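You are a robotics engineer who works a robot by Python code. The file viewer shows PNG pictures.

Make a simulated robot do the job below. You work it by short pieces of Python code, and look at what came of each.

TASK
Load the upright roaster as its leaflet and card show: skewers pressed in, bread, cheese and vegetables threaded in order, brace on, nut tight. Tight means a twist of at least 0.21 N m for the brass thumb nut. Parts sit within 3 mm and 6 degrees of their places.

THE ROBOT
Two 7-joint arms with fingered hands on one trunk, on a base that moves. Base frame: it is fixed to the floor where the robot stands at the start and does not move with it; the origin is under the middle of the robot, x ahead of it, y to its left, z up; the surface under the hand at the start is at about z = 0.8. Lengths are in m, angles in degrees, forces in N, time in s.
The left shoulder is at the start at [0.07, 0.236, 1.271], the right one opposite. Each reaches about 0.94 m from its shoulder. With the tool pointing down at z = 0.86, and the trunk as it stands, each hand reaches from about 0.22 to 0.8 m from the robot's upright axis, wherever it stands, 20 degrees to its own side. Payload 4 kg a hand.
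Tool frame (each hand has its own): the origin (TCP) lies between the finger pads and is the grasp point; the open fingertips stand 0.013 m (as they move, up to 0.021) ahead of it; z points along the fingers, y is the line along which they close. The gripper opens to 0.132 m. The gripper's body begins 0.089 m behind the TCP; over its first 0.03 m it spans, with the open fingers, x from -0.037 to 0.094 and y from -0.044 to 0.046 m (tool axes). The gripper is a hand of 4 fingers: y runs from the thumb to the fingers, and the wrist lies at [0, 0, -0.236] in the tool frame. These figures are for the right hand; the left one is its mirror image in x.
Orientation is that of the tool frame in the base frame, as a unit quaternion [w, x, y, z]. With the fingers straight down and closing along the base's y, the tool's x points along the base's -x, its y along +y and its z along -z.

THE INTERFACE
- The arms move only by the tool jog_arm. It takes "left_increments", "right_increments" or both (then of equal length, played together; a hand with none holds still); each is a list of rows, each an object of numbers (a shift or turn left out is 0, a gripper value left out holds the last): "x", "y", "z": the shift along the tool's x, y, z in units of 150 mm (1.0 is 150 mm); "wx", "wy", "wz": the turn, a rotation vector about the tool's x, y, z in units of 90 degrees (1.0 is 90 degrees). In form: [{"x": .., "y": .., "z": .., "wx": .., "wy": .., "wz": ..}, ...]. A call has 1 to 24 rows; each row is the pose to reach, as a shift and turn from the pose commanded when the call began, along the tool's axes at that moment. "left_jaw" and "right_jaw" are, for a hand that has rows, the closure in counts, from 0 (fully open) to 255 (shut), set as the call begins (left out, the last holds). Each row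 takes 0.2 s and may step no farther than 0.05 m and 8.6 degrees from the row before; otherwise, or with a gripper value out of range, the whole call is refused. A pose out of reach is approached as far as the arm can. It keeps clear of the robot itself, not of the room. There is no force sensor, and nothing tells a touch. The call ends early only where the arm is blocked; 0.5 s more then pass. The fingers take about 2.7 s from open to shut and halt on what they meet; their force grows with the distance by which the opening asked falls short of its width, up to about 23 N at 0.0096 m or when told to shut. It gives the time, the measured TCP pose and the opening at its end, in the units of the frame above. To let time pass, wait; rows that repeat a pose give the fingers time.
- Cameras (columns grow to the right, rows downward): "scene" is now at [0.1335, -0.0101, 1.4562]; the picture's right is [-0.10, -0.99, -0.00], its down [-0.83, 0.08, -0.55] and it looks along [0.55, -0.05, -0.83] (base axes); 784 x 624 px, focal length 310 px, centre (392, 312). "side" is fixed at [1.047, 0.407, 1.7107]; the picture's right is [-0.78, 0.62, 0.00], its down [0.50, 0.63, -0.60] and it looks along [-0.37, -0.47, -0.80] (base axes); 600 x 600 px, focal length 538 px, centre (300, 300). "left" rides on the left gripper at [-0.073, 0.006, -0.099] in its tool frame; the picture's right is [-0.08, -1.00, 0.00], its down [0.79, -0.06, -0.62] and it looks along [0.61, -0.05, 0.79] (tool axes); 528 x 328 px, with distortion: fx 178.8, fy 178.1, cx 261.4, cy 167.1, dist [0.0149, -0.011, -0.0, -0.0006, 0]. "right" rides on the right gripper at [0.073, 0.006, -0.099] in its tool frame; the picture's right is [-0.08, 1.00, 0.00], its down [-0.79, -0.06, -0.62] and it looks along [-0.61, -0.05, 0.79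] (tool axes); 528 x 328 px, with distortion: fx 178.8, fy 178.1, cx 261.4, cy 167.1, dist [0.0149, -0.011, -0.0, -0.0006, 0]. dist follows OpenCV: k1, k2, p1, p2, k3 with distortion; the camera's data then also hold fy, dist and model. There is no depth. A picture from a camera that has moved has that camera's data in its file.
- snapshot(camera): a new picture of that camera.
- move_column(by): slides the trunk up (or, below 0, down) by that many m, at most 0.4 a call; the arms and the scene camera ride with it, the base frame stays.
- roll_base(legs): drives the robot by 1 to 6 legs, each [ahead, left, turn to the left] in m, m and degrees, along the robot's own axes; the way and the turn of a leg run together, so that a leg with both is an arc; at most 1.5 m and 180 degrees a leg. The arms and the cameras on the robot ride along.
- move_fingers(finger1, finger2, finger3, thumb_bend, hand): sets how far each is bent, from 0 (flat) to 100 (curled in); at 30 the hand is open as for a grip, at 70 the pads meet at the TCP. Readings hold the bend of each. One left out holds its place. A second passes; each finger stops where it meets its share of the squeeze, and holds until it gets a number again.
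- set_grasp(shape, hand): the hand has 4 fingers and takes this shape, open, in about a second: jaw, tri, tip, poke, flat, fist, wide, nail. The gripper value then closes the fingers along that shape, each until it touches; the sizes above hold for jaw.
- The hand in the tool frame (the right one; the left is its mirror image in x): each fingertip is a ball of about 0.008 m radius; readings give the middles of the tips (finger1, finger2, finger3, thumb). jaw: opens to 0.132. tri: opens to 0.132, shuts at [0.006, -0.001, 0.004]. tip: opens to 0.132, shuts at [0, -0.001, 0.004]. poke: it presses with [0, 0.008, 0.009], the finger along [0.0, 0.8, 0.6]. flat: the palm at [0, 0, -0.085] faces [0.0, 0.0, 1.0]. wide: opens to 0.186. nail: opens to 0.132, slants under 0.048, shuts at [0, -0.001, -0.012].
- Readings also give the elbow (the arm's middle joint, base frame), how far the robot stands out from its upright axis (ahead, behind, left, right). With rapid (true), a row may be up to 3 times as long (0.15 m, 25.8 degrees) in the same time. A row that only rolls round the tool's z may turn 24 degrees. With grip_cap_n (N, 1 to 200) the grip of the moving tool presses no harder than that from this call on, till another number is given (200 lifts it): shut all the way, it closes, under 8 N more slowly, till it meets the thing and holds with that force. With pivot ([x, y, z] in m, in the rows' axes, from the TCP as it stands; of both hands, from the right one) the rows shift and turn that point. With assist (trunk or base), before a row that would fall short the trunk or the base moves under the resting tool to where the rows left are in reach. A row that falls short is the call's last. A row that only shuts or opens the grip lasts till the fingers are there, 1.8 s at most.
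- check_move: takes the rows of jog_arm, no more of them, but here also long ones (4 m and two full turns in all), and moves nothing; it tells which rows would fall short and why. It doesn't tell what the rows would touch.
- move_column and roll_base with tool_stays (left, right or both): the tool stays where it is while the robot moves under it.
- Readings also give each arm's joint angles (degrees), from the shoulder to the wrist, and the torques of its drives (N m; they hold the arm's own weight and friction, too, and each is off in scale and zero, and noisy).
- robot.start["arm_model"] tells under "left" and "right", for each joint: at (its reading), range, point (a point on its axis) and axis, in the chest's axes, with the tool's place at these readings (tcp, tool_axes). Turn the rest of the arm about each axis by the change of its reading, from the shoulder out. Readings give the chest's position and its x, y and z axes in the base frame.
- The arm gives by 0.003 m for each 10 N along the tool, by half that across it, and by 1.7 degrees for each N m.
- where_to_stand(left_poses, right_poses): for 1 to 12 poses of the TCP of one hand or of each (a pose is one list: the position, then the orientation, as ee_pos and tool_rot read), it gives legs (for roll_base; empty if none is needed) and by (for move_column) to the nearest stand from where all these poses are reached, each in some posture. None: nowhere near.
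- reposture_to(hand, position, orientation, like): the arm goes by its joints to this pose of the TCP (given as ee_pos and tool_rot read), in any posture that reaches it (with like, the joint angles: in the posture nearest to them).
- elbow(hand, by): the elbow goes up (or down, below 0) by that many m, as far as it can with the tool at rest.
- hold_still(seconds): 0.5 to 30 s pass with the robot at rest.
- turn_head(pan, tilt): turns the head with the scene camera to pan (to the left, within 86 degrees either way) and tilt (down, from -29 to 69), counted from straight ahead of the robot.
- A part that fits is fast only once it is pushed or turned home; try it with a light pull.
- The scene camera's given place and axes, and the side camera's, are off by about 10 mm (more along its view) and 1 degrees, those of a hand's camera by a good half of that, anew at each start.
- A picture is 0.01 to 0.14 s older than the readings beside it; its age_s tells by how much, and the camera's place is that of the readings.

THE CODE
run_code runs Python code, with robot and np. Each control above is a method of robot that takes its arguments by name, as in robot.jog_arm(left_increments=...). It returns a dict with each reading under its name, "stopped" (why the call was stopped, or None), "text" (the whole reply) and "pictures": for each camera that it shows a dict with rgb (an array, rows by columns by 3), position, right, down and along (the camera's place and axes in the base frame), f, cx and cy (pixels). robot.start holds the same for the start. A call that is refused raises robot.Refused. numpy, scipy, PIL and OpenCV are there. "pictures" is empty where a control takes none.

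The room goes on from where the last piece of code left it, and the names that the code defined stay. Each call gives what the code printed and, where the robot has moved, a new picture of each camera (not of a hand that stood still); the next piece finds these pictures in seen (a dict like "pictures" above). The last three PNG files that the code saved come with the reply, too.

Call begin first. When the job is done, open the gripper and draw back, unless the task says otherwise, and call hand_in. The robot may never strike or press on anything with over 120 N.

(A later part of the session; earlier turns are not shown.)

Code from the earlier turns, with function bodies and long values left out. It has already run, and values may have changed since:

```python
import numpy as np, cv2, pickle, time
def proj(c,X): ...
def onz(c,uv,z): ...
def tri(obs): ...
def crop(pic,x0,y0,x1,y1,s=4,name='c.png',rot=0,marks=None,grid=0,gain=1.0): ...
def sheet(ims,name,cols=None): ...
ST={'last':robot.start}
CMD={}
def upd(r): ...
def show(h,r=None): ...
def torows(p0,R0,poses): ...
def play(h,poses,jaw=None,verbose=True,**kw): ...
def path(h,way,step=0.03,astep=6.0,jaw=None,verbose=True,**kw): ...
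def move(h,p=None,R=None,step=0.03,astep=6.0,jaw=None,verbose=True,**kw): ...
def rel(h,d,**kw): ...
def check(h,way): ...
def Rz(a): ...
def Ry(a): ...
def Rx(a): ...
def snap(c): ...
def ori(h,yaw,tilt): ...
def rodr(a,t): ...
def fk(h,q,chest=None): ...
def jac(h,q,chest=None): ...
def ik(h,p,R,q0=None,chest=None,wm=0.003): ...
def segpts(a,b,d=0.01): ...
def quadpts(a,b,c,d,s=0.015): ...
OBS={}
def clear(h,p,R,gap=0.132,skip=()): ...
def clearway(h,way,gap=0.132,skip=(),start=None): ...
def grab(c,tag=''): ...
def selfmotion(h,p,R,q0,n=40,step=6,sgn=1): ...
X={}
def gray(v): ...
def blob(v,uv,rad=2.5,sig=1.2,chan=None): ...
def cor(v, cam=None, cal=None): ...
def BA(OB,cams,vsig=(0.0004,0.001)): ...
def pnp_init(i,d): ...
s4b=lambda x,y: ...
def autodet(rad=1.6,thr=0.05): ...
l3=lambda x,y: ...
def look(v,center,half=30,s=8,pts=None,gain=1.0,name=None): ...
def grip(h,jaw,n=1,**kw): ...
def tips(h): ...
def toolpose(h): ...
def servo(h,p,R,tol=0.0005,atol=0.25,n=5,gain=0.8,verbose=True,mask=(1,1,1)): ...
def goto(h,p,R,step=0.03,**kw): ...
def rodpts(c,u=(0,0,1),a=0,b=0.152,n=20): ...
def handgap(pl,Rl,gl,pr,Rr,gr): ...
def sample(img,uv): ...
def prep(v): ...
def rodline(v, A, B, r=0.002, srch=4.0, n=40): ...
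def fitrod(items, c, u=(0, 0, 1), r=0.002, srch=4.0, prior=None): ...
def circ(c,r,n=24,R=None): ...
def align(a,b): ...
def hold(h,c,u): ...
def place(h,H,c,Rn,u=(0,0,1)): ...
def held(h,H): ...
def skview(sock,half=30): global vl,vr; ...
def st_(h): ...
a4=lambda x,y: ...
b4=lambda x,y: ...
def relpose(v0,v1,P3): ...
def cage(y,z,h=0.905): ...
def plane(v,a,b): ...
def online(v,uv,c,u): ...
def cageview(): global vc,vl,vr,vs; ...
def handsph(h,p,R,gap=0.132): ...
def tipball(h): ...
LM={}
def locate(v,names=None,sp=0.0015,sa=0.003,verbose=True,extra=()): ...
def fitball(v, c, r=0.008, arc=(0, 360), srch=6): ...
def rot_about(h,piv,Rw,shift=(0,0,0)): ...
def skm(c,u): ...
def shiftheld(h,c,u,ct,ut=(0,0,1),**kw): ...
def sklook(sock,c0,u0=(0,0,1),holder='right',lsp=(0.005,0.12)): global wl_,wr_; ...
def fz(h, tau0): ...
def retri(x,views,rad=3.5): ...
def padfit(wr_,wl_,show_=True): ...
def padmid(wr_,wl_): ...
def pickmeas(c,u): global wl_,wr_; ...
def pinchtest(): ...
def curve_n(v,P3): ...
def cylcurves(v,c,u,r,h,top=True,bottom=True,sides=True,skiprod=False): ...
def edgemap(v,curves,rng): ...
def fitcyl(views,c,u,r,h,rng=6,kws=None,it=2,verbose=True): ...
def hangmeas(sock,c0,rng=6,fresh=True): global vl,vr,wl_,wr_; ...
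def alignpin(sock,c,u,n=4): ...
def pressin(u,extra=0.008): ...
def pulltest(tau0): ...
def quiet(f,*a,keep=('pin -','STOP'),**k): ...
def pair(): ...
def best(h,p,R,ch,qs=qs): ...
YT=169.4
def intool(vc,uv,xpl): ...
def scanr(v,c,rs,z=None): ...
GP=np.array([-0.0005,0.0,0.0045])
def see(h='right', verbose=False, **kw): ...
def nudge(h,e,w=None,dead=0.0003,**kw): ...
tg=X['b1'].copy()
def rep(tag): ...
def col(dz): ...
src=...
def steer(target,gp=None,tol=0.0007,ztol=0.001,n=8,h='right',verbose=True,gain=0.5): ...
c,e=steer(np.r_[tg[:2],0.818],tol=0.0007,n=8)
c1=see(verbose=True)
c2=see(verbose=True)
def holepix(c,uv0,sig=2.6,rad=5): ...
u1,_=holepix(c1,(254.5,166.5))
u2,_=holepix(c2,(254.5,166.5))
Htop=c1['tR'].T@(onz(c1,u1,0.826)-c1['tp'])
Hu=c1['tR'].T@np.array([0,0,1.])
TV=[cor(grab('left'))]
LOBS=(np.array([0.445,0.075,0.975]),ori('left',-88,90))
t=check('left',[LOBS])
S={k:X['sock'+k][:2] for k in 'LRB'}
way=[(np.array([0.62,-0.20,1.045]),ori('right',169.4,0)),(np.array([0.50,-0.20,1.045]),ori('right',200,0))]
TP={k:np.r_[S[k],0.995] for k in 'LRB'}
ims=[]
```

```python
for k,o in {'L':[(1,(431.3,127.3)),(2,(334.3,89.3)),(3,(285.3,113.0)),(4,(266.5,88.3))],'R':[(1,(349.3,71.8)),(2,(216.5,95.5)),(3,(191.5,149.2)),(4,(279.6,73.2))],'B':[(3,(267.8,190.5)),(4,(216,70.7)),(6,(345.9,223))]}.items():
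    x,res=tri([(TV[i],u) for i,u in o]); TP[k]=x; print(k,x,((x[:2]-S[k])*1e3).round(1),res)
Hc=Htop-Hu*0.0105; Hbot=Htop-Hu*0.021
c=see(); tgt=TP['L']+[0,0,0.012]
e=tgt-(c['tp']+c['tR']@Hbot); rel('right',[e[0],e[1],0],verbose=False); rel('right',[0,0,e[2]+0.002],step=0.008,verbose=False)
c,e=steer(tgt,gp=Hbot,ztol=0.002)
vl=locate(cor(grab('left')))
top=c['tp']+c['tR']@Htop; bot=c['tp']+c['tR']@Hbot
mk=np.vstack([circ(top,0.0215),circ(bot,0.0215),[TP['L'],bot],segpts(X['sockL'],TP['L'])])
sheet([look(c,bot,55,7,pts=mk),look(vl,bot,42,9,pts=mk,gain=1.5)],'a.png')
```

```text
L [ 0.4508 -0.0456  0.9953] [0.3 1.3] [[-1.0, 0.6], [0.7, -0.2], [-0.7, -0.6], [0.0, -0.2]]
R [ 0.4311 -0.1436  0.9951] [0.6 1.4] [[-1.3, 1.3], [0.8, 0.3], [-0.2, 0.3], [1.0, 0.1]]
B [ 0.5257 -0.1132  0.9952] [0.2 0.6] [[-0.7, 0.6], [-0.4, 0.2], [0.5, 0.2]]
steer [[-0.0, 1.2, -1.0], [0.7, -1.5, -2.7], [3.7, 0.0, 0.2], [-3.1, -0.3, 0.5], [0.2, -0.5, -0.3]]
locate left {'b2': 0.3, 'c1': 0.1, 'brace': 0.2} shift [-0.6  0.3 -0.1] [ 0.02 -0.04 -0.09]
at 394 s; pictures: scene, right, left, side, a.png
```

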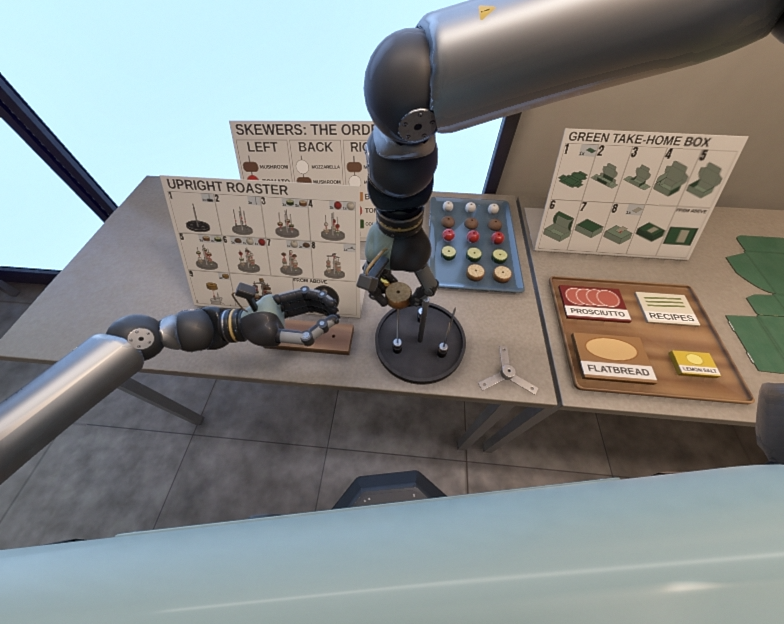

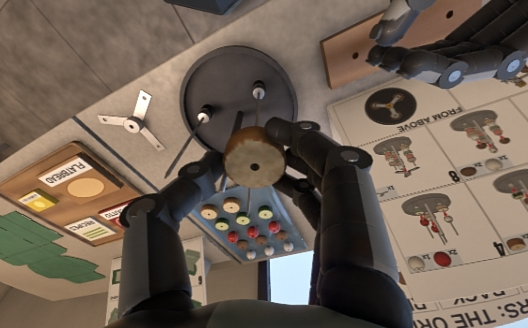

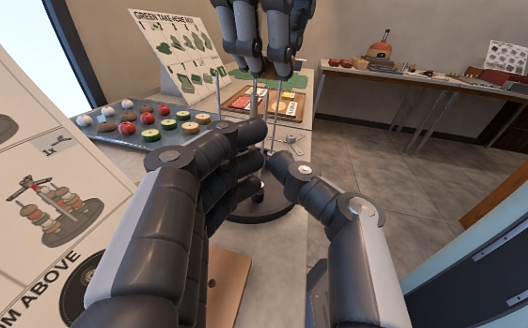

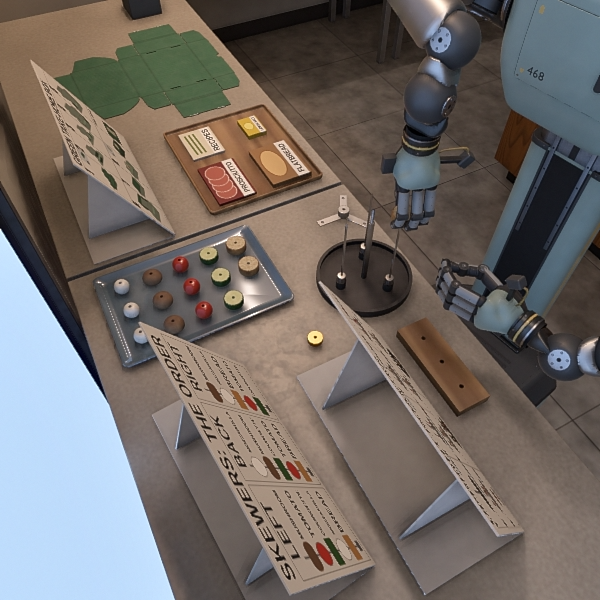

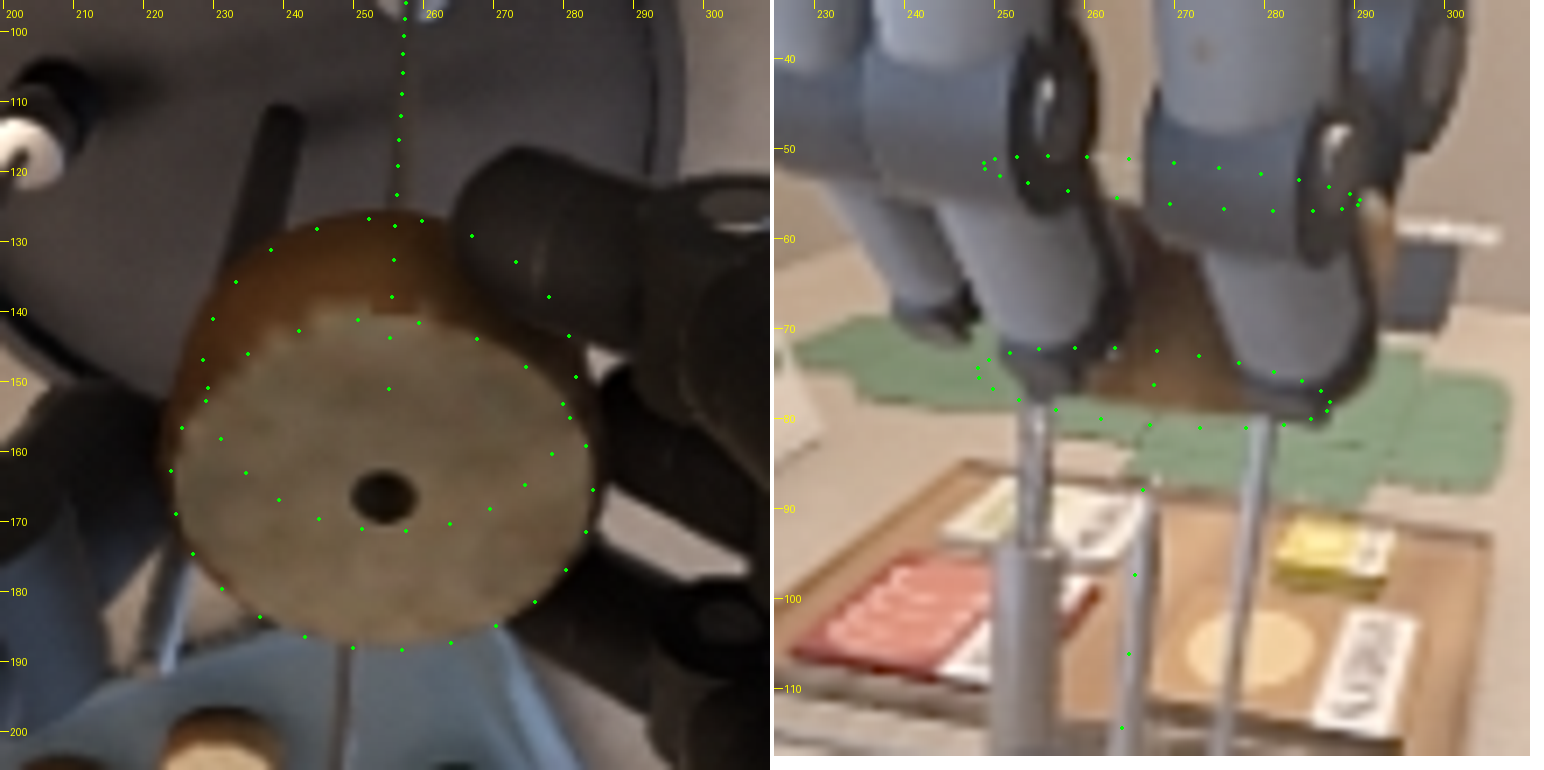

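```python
src='''
def gpos(c,gp): return c['tp']+c['tR']@gp
def cpos(h,gp): return CMD[h][0]+CMD[h][1]@gp
def aim(target,gp,n=6,h='right',offs=None,verbose=True,dz=0.0006):
    # put the mean of the scattering position on the target
    offs=[] if offs is None else offs; log=[]
    for i in range(n):
        c=see(h); offs.append(gpos(c,gp)-cpos(h,gp)); log.append(((gpos(c,gp)-target)*1e3).round(1).tolist())
        rel(h,np.array(target)+[0,0,dz*(n-1-i)]-np.mean(offs,0)-cpos(h,gp),step=0.006,verbose=False)
    c=see(h); offs.append(gpos(c,gp)-cpos(h,gp))
    if verbose: print('aim',log,'now',((gpos(c,gp)-target)*1e3).round(1),'bias',(np.mean(offs,0)*1e3).round(1),'sd',(np.std(offs,0)*1e3).round(1))
    return c,offs
def sink(dzs,gp,tip,u0,sig=2.6,step=0.001,lim=2.0,chk=None):
    tau0=np.array(ST['last']['right_joint torques'])
    for dz in dzs:
        rel('right',[0,0,-dz],step=step,verbose=False); c=see()
        u,s=blob(c,u0,6,sig) if chk is None else chk(c)
        d=None if u is None else (u-u0).round(1)
        print('  bottom-tip',((gpos(c,gp)-tip)*1e3).round(1),'cmd z',round((cpos('right',gp)-tip)[2]*1e3,1),'shift px',d,'F',fz('right',tau0))
        if d is None or np.abs(d).max()>lim: return c,False
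    return c,True
'''
open('lib9.py','a').write(src); exec(src)
tb=c['tp']+np.array(ST['last']['right_fingertips'])@c['tR'].T; print(proj(vl,tb).round(1).tolist())
u0,_=holepix(c,(254,166.5)); print(u0)
c,offs=aim(TP['L']+[0,0,0.006],Hbot,n=7)
c,ok=sink([0.005,0.004,0.003,0.003,0.003],Hbot,TP['L'],u0)
vl=cor(grab('left')); bot=gpos(c,Hbot)
sheet([look(c,bot,55,6),look(vl,bot,42,8,gain=1.5)],'a.png')
```

```text
[[282.0, 68.9], [255.1, 66.4], [241.3, 60.8], [283.4, 58.8]]
[254.4375 166.5625]
aim [[-0.2, 0.5, 6.4], [-1.7, -1.1, 4.8], [-0.5, -0.1, 1.8], [-0.3, -0.2, 1.2], [-0.4, -0.2, 1.3], [0.7, -1.2, -0.0], [1.9, 0.3, -0.5]] now [1.2 1.2 0.1] bias [-0.3 -0.6  1.5] sd [0.9 0.6 0.8]
  bottom-tip [-0.5  1.5  2.3] cmd z -0.4 shift px [0. 0.] F [-0.7  0.5  1.4]
  bottom-tip [ 0.7  1.2 -1.5] cmd z -4.4 shift px [-0.1  0. ] F [-0.2 -1.   2.2]
  bottom-tip [ 0.5  1.2 -5.1] cmd z -7.4 shift px [-0.1  0. ] F [ 0.4 -0.5  1. ]
  bottom-tip [ 0.2  2.6 -7.7] cmd z -10.4 shift px [-0.2  0.1] F [ 0.8 -2.1  1.9]
  bottom-tip [ -1.    2.3 -12.7] cmd z -13.4 shift px [-1.  0.] F [ 0.2 -0.8  1.5]
at 402 s; pictures: scene, right, left, side, a.png
```

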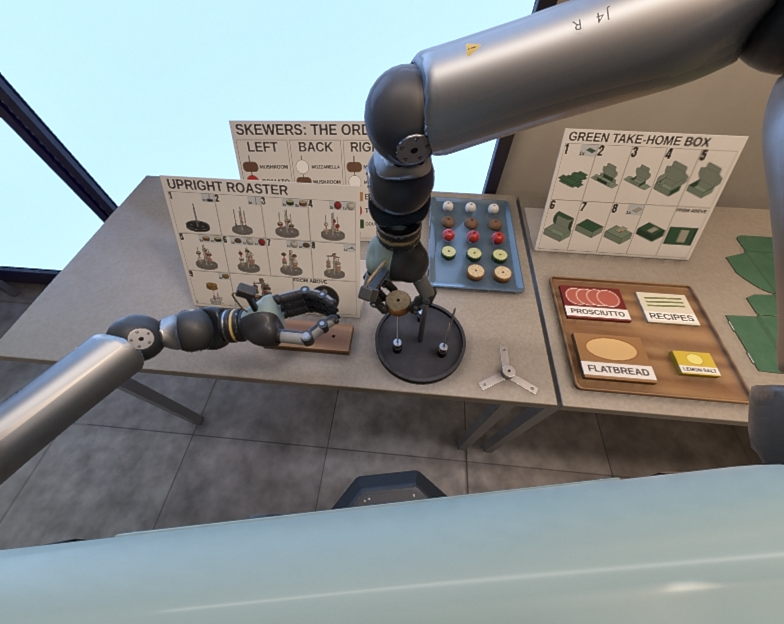

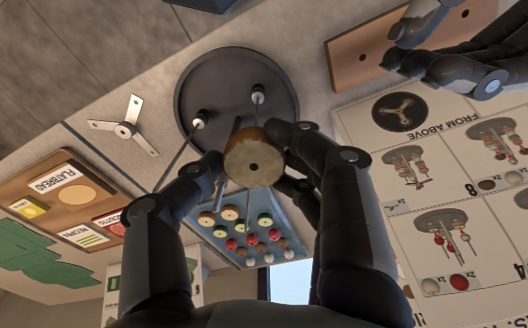

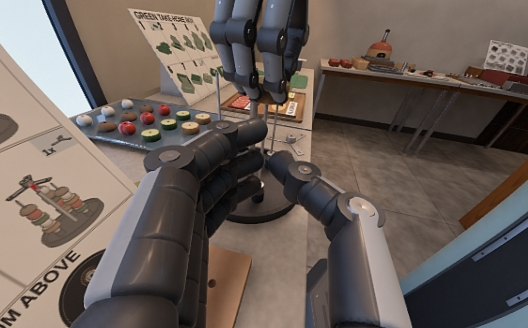

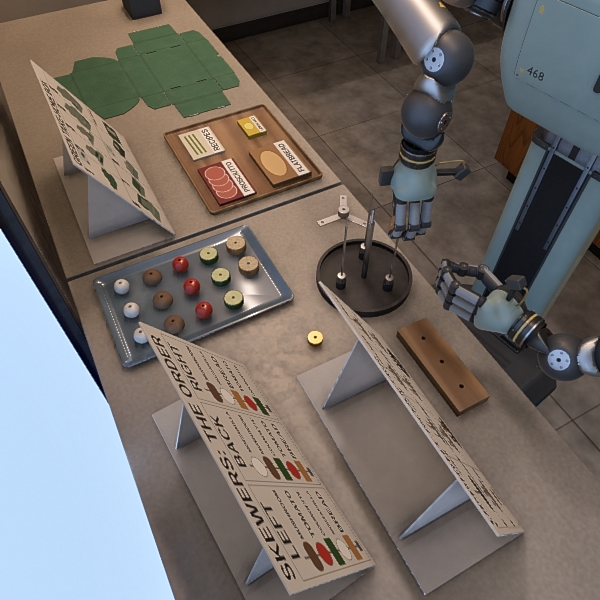

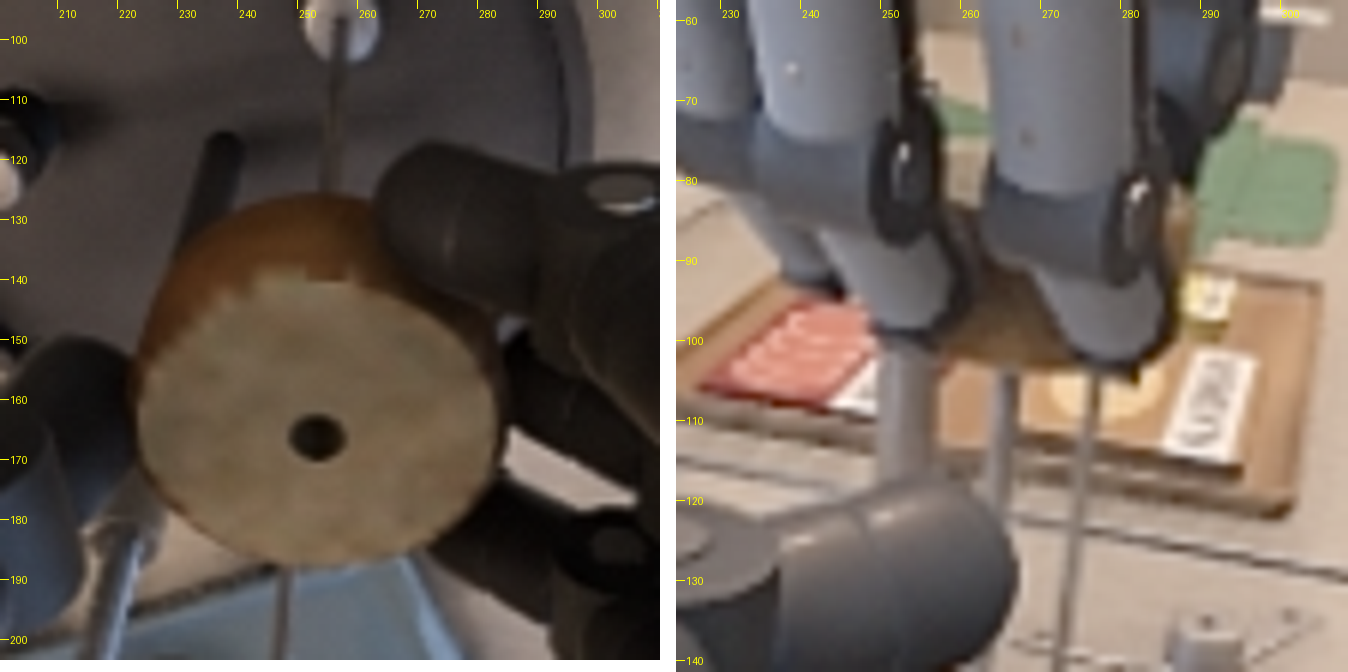

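```python
src='''
def rodat(k,z):
    a,b=X['sock'+k],TP[k]; return a+(b-a)*(z-a[2])/(b[2]-a[2])
def follow(k,gp,zend,u0=None,dz=0.01,step=0.003,sig=2.6,gain=0.6,verbose=True):
    log=[]; c=see(); tau0=np.array(ST['last']['right_joint torques'])
    for i in range(20):
        g=gpos(c,gp)
        if g[2]<zend+0.0025: break
        z=max(zend,g[2]-dz); e=rodat(k,z)-g
        rel('right',[gain*e[0],gain*e[1],e[2]],step=step,verbose=False); c=see(); g=gpos(c,gp)
        log.append((((g-rodat(k,g[2]))[:2]*1e3).round(1).tolist(),round(float(g[2]),4),fz('right',tau0).tolist()))
        if np.abs((g-rodat(k,g[2]))[:2]).max()>0.006 or log[-1][2][2]>7: print('follow: stop'); break
    if verbose: print('follow',log)
    return c
'''
open('lib9.py','a').write(src); exec(src)
c=follow('L',Hbot,0.965); ca=c
c=follow('L',Hbot,0.935); tips('right'); show('right')
vs=cor(grab('scene'))
sheet([look(ca,gpos(ca,Hbot),55,5),look(c,gpos(c,Hbot),55,5),look(vs,gpos(c,Hbot),40,7,gain=1.3)],'a.png')
```

```text
follow [([0.7, -0.4], 0.9732, [0.2, 1.5, -1.0]), ([-0.2, -2.0], 0.9652, [0.1, 0.5, -0.5])]
follow [([-1.0, 2.1], 0.9562, [0.4, 0.9, -1.5]), ([2.2, -0.0], 0.9457, [0.6, 0.2, 0.1]), ([-0.2, -0.7], 0.935, [3.4, 2.0, -1.7])]
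right gap 0.0333 bend [66.0, 58.0, 64.0, 58.0] tips [[23.0, 14.7, 4.5], [0.1, 27.8, 5.6], [-22.6, 18.1, 5.0], [-0.6, -31.2, 3.5]]
right t 407.2 p [ 0.4483 -0.0453  0.9531] err mm [-1.5  0.8  1.9] deg [ 0.    0.   -0.02] gap 0.0333 q [111.8, 16.2, -114.9, 112.6, -65.1, 12.2, 124.5] stop None
at 407 s; pictures: scene, right, left, side, a.png
```

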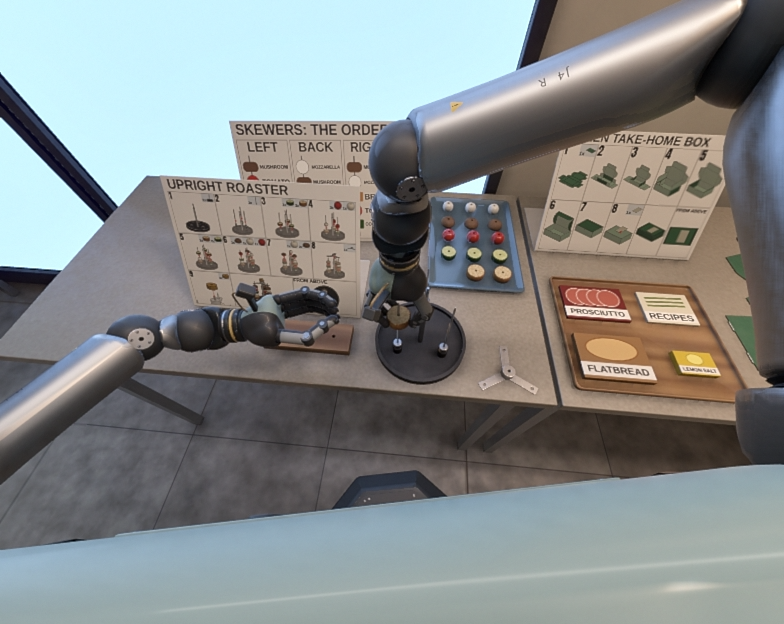

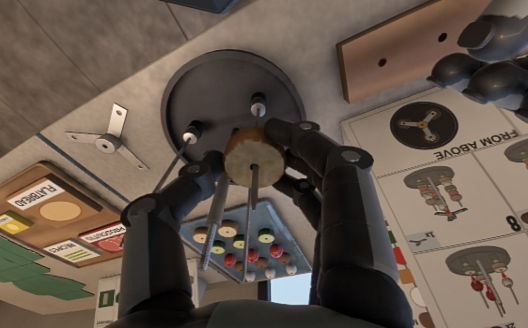

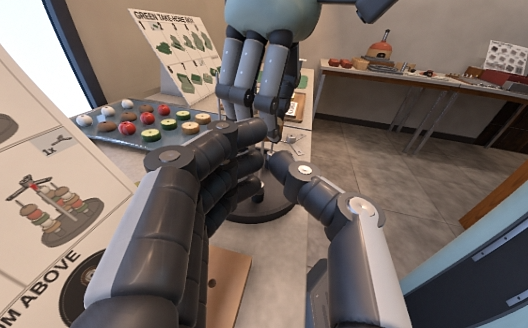

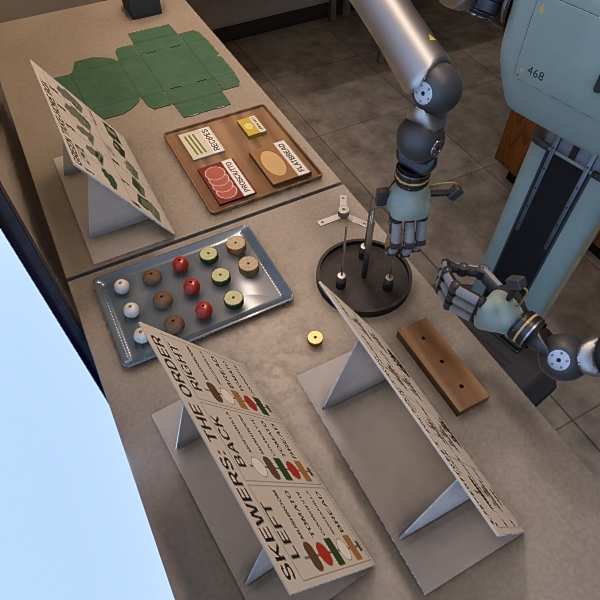

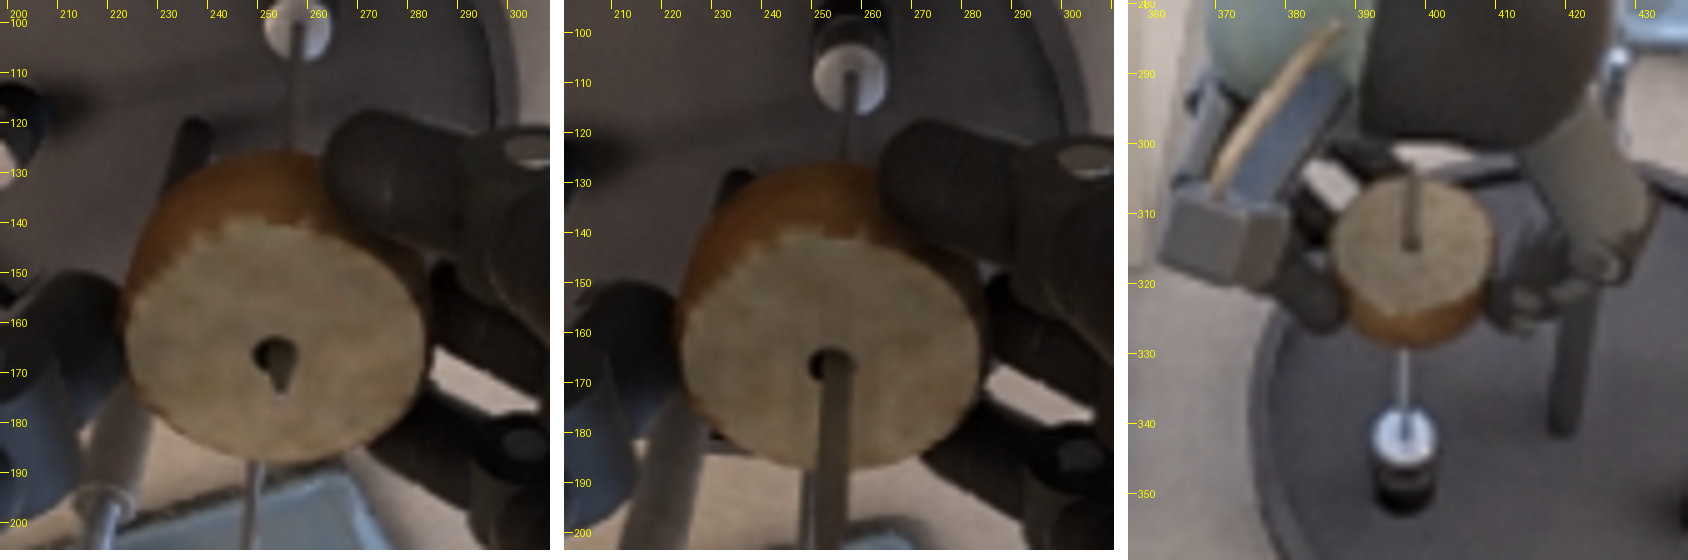

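```python
GPp=np.array([-0.0008,0.0003,0.0045])
def poseat(g,R,gp): return np.array(g)-R@gp,R
rel('left',[0,0.06,0.02],step=0.02)
g=cpos('right',GPp); print(g)
way=[poseat([g[0],g[1],0.945],ori('right',150,-t),GPp) for t in (10,20,32)]+[poseat([g[0],g[1],0.86],ori('right',150,-32),GPp)]
print(check('right',way)[:300])
for k in ('skL','post','skR','rim','table'):
    print(k,clearway('right',way,0.045,skip=[x for x in list(OBS)+['table'] if x!=k]))
print(ik('right',*way[-1]))
c_,r_=handsph('right',*way[-1],0.045); cl,rl=handsph('left',*CMD['left'],0.0); print('hands',(np.linalg.norm(c_[:,None]-cl[None],axis=2)-r_[:,None]-rl[None]).min())
# block holes as extra landmarks
vs=locate(cor(grab('scene')),verbose=False); vd=locate(cor(grab('side')),verbose=False)
for i,(a,b) in enumerate([((333,336),(423.5,338)),((307.5,334),(441.5,361.5)),((283,331.5),(461.5,386))]):
    ub,_=blob(vd,b,3,1.3); ua,_=blob(vs,a,3,1.1); print(i,ua,ub, None if ua is None else tri([(vs,ua),(vd,ub)]))
```

```text
left t 408.4 p [0.4458 0.1368 0.997 ] err mm [0.8 1.8 2. ] deg [-0.    0.11  0.18] gap 0.0036 q [15.6, 62.7, -34.9, 106.2, -34.6, 49.9, 128.8] stop None
[ 0.4506 -0.0462  0.9467]
every row is in reach
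right fingertips at the last pose, as now bent (base frame): [[0.44, -0.022, 0.848], [0.463, -0.021, 0.86], [0.475, -0.039, 0.872], [0.433, -0.072, 0.861]]
skL {'skL': 0.017}
post {'post': 0.029}
skR {'skR': 0.043}
rim {'rim': 0.017}
table {'table': 0.038}
(array([ 104.9,  -11.6, -128.6,  113.7,  -74.7,  -17.1,  154.3]), np.float64(0.0), np.float64(0.0), np.float64(9.3), array([ 0.4 , -0.14,  1.33]))
hands 0.0945277442527725
0 [333.1875 335.8125] [422.8125 337.6875] (array([0.4923, 0.0949, 0.823 ]), [[0.0, -0.0], [0.0, 0.0]])
1 [307.4375 333.8125] [441.4375 361.1875] (array([0.5034, 0.1539, 0.8226]), [[-0.1, 0.0], [-0.1, -0.1]])
2 [281.9375 331.9375] [460.6875 385.6875] (array([0.5144, 0.2122, 0.8224]), [[0.1, -0.0], [0.1, 0.0]])
at 408 s; pictures: scene, left, side
```

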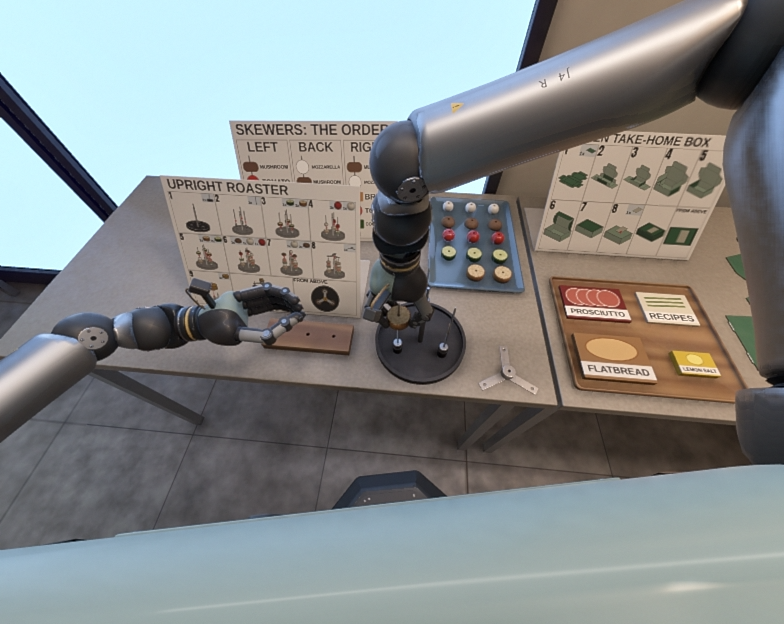

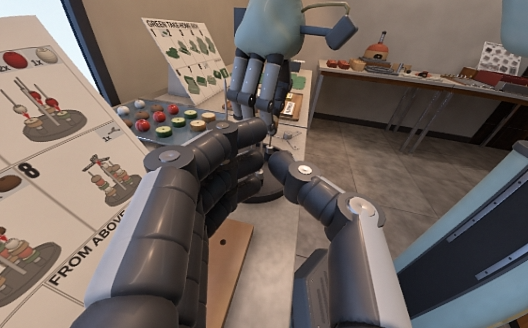

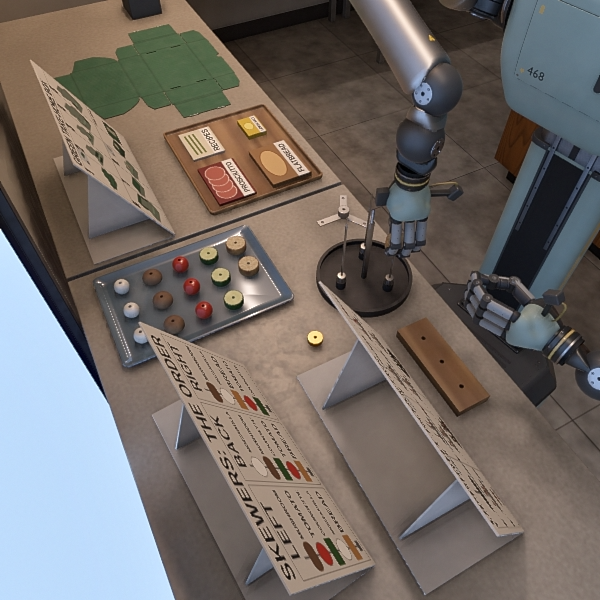

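```python
for i,x in enumerate([(0.4923,0.0949),(0.5034,0.1536),(0.5144,0.2122)]): LM['k%d'%i]=np.r_[x,0.8225]
c=follow('L',GPp,0.935)
upd(robot.move_fingers(finger1=54,finger3=54,hand='right')); tips('right')
tau0=np.array(ST['last']['right_joint torques']); ims=[]
for t in (10,21,32):
    c=see(); e=rodat('L',0.935)-gpos(c,GPp); g=cpos('right',GPp)+0.5*e
    move('right',*poseat(g,ori('right',150,-t),GPp),astep=2.5,verbose=False); c=see(verbose=(t==32))
    print(t,((gpos(c,GPp)-rodat('L',0.935))*1e3).round(1),fz('right',tau0)); ims.append(look(c,gpos(c,GPp),70,4,gain=1.3))
tips('right'); show('right'); sheet(ims,'a.png')
```

```text
follow [([-0.2, 0.3], 0.9382, [-2.9, -1.6, 1.6]), ([1.2, 1.7], 0.935, [-2.7, -2.1, 1.1])]
right gap 0.0395 bend [63.0, 58.0, 61.0, 57.0] tips [[23.8, 19.8, 4.9], [-0.2, 28.9, 5.1], [-23.2, 22.4, 5.0], [-0.3, -29.7, 2.9]]
10 [-0.2  0.9 -0.6] [0.1 0.6 1.3]
21 [-0.9 -0.8 -0.2] [-1.   2.1  5.5]
locate right {'hL': 1.1, 'hR': 0.1} shift [0.8 0.3 1.8] [-0.12  0.05 -0.04]
32 [0.5 0.4 1.9] [-3.   5.2  9.2]
right gap 0.0401 bend [62.0, 57.0, 60.0, 57.0] tips [[22.8, 21.0, 5.2], [-0.2, 28.9, 5.1], [-23.2, 23.2, 5.3], [-0.3, -28.7, 2.6]]
right t 415.3 p [ 0.4477 -0.0446  0.9385] err mm [-1.8  1.7  1.2] deg [ 0.08 -0.01 -0.13] gap 0.0401 q [116.2, -8.9, -121.9, 120.6, -75.7, -8.2, 155.0] stop None
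at 415 s; pictures: scene, right, left, side, a.png
```

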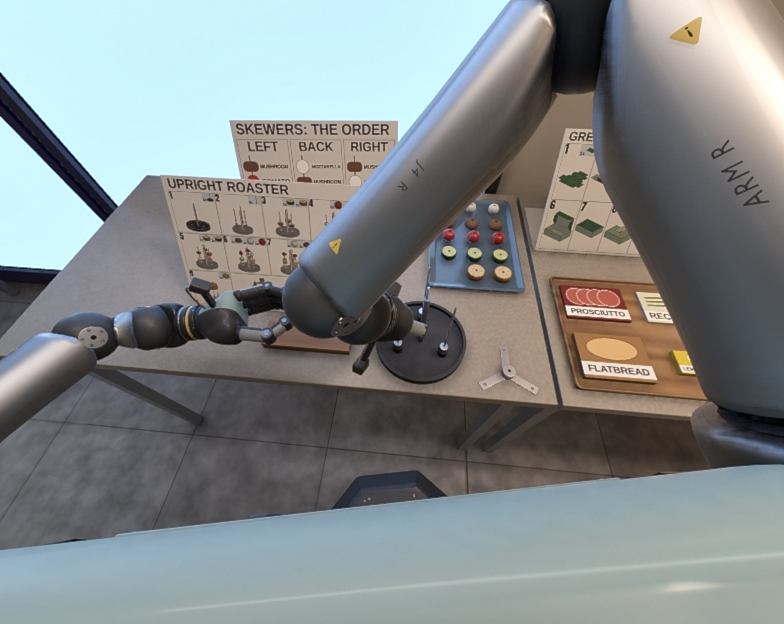

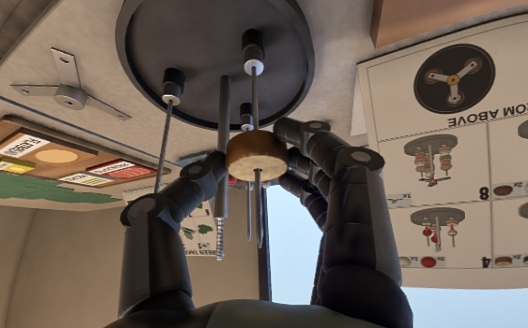

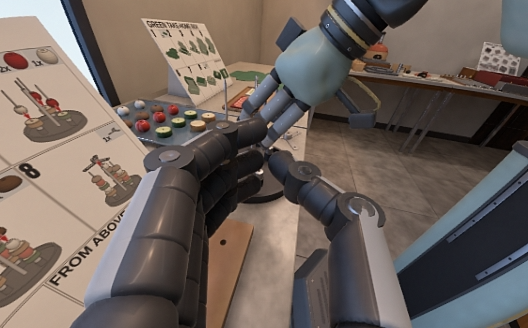

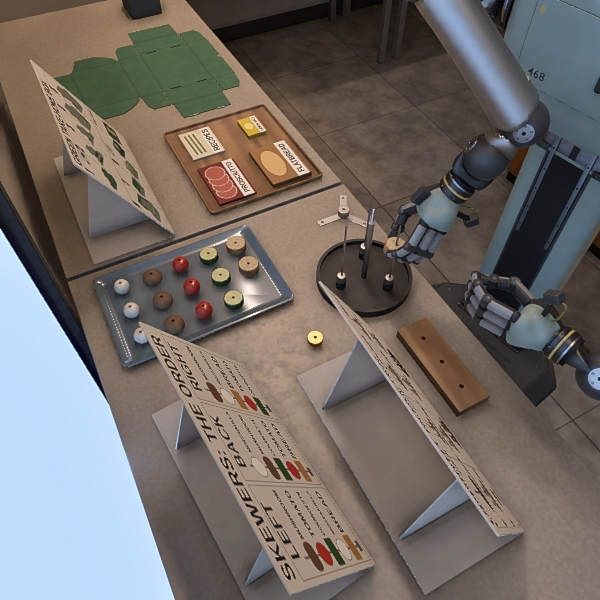

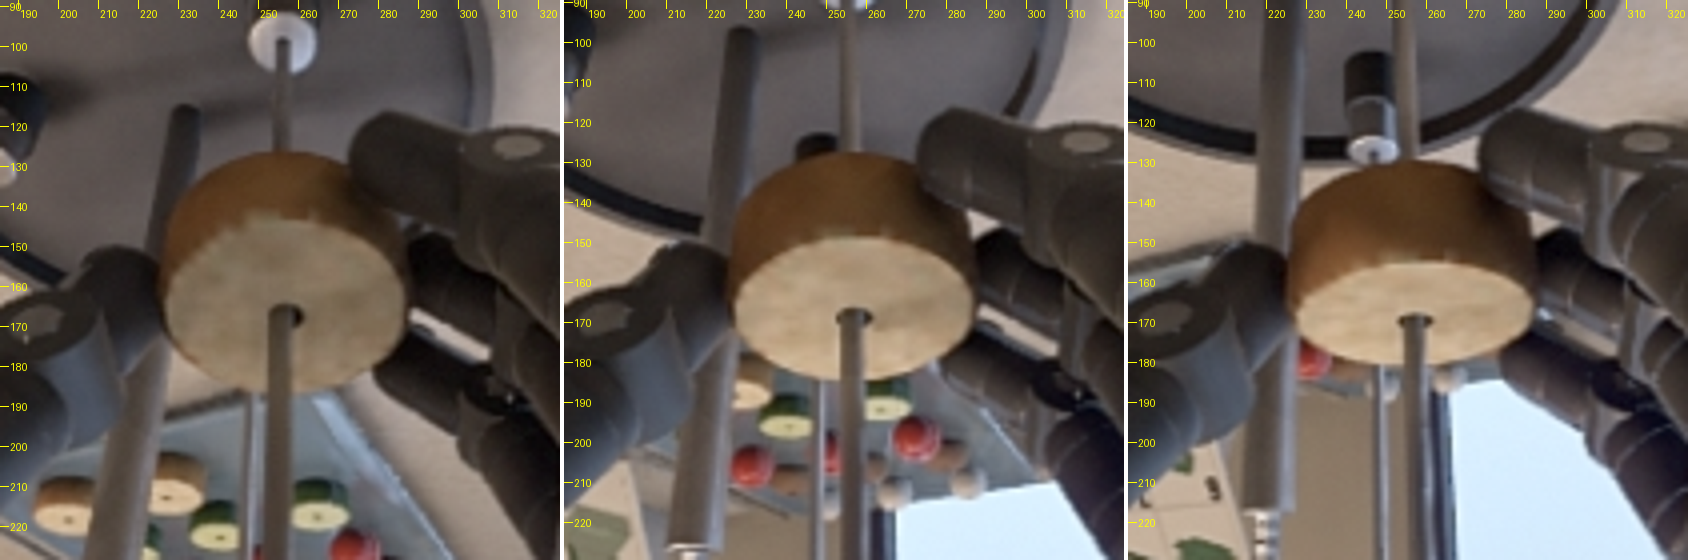

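```python
src='''
def follow(k,gp,zend,dz=0.012,step=0.003,gain=0.5,verbose=True,flim=7):
    log=[]; c=see()
    for i in range(20):
        g=gpos(c,gp); tau0=np.array(ST['last']['right_joint torques'])
        if g[2]<zend+0.0025: break
        z=max(zend,g[2]-dz); e=rodat(k,z)-g
        rel('right',[gain*e[0],gain*e[1],e[2]],step=step,verbose=False); c=see(); g=gpos(c,gp)
        log.append((((g-rodat(k,g[2]))[:2]*1e3).round(1).tolist(),round(float(g[2]),3),float(fz('right',tau0)[2])))
        if np.abs((g-rodat(k,g[2]))[:2]).max()>0.006 or log[-1][2]>flim: print('follow: stop'); break
    if verbose: print('follow',log)
    return c
'''
open('lib9.py','a').write(src); exec(src)
upd(robot.move_fingers(finger1=54,finger3=54,hand='right')); tips('right')
c=follow('L',GPp,0.90); ca=c
c=follow('L',GPp,0.865); tips('right'); show('right')
vd=cor(grab('side'))
sheet([look(ca,gpos(ca,GPp),70,4,gain=1.3),look(c,gpos(c,GPp),70,4,gain=1.3),look(vd,gpos(c,GPp),40,7,gain=1.3)],'a.png')
```

```text
right gap 0.0443 bend [59.0, 57.0, 57.0, 57.0] tips [[22.8, 24.6, 6.5], [-0.2, 28.9, 5.1], [-23.2, 29.2, 5.3], [-0.3, -28.7, 2.6]]
follow [([0.2, 1.5], 0.927, -1.7), ([0.0, -1.9], 0.912, 1.2), ([-1.0, -1.8], 0.899, -1.2)]
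follow [([-0.8, -0.4], 0.889, 1.9), ([0.9, 0.6], 0.877, -1.5), ([0.7, 0.2], 0.864, -0.7)]
right gap 0.0445 bend [59.0, 57.0, 57.0, 57.0] tips [[22.9, 26.1, 6.2], [-0.2, 28.9, 5.1], [-23.2, 29.2, 5.3], [-0.3, -28.7, 2.6]]
right t 423.9 p [ 0.4482 -0.0446  0.8674] err mm [-1.5  0.8  1.7] deg [ 0.05 -0.   -0.03] gap 0.0445 q [107.2, -13.3, -129.6, 114.4, -72.6, -15.5, 155.5] stop None
at 424 s; pictures: scene, right, left, side, a.png
```

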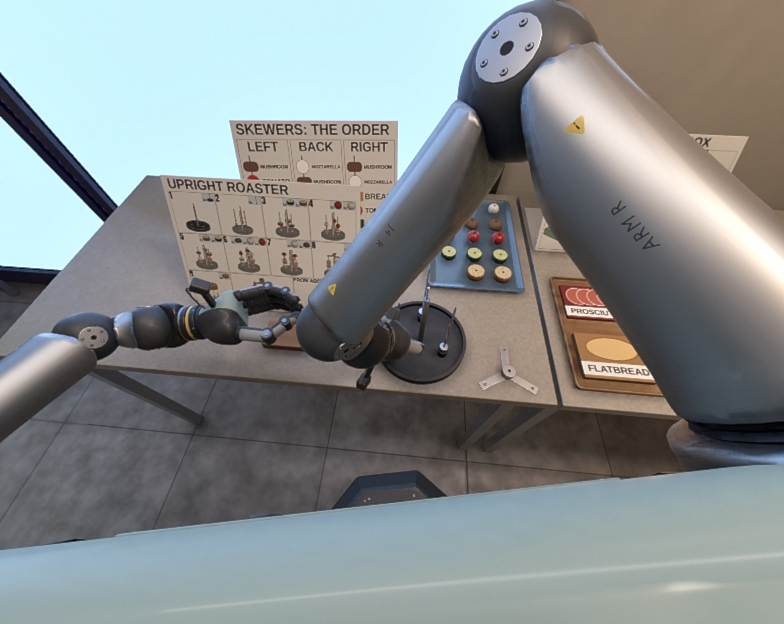

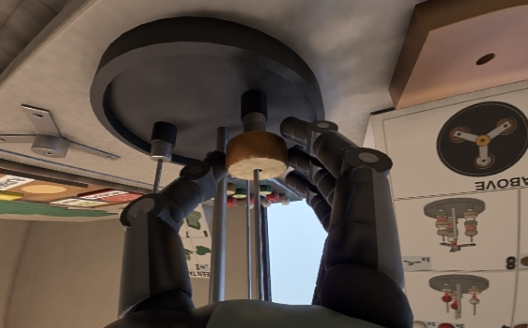

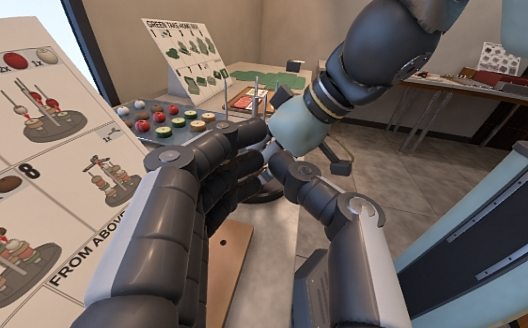

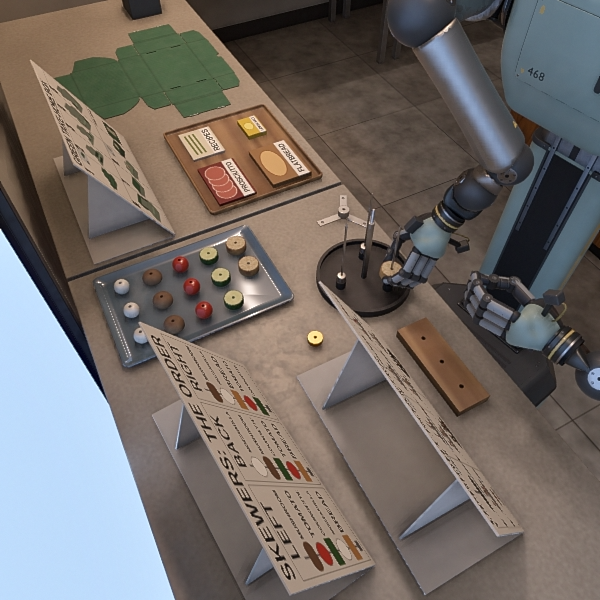

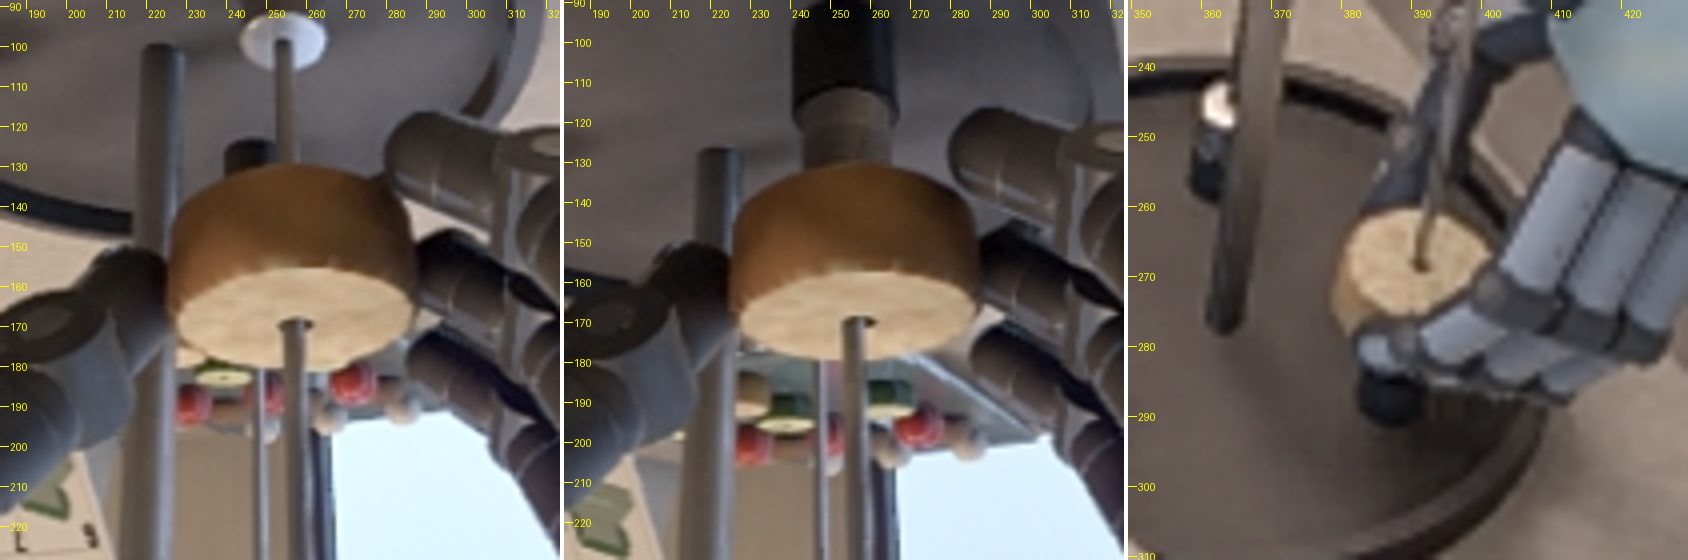

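```python
rel('right',[0,0,-0.003],step=0.002,verbose=False)
grip('right',145,grip_cap_n=5); grip('right',145); tips('right')
c=see(); p,R=CMD['right']
way=[(p-R[:,2]*0.05,R),(p-R[:,2]*0.09+[0,0,0.10],R)]
print(clearway('right',way,0.058)); assert ST['last']['right_finger_gap']>0.05
path('right',way[:1],step=0.012); c2=see()
way=[way[1],(np.array([0.43,-0.06,1.06]),ori('right',160,-10)),(np.r_[X['b2'][:2],1.05],ori('right',YT,0)),(np.r_[X['b2'][:2],0.875],None)]
print(clearway('right',way,0.058)); t=check('right',way); print(t[:80]); assert 'every row' in t
path('right',way,step=0.03,jaw=161)
vd=locate(cor(grab('side')),verbose=False); vs=locate(cor(grab('scene')),verbose=False)
tp=rodat('L',0.8655); mk=circ(tp,0.021)
sheet([look(c2,tp,60,5,gain=1.3,pts=mk),look(vd,tp,30,10,gain=1.3,pts=mk),look(vs,tp,30,10,gain=1.3,pts=mk)],'a.png')
```

```text
right gap 0.0555 bend [53.0, 53.0, 53.0, 53.0] tips [[23.2, 36.3, 6.3], [-0.6, 36.0, 5.4], [-23.9, 35.8, 4.7], [0.6, -38.0, 3.6]]
{'skL': 0.021, 'rim': 0.027, 'post': 0.034, 'table': 0.048}
right t 427.7 p [ 0.4255 -0.0321  0.9073] err mm [-1.2  0.1  2.2] deg [ 0.15 -0.03  0.  ] gap 0.0555 q [111.5, -13.9, -122.9, 119.2, -77.0, -10.7, 159.8] stop None
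{'skL': 0.027, 'post': 0.033, 'skB': 0.041, 'skR': 0.052}
every row is in reach
right fingertips at the last pose, as now bent (base frame
right t 434.2 p [ 0.6512 -0.2754  0.8806] err mm [-0.1  1.1  5.6] deg [-0.33  0.15  0.16] gap 0.049 q [99.4, 26.1, -125.8, 65.2, -64.1, 20.4, 51.7] stop None
at 434 s; pictures: scene, right, left, side, a.png
```

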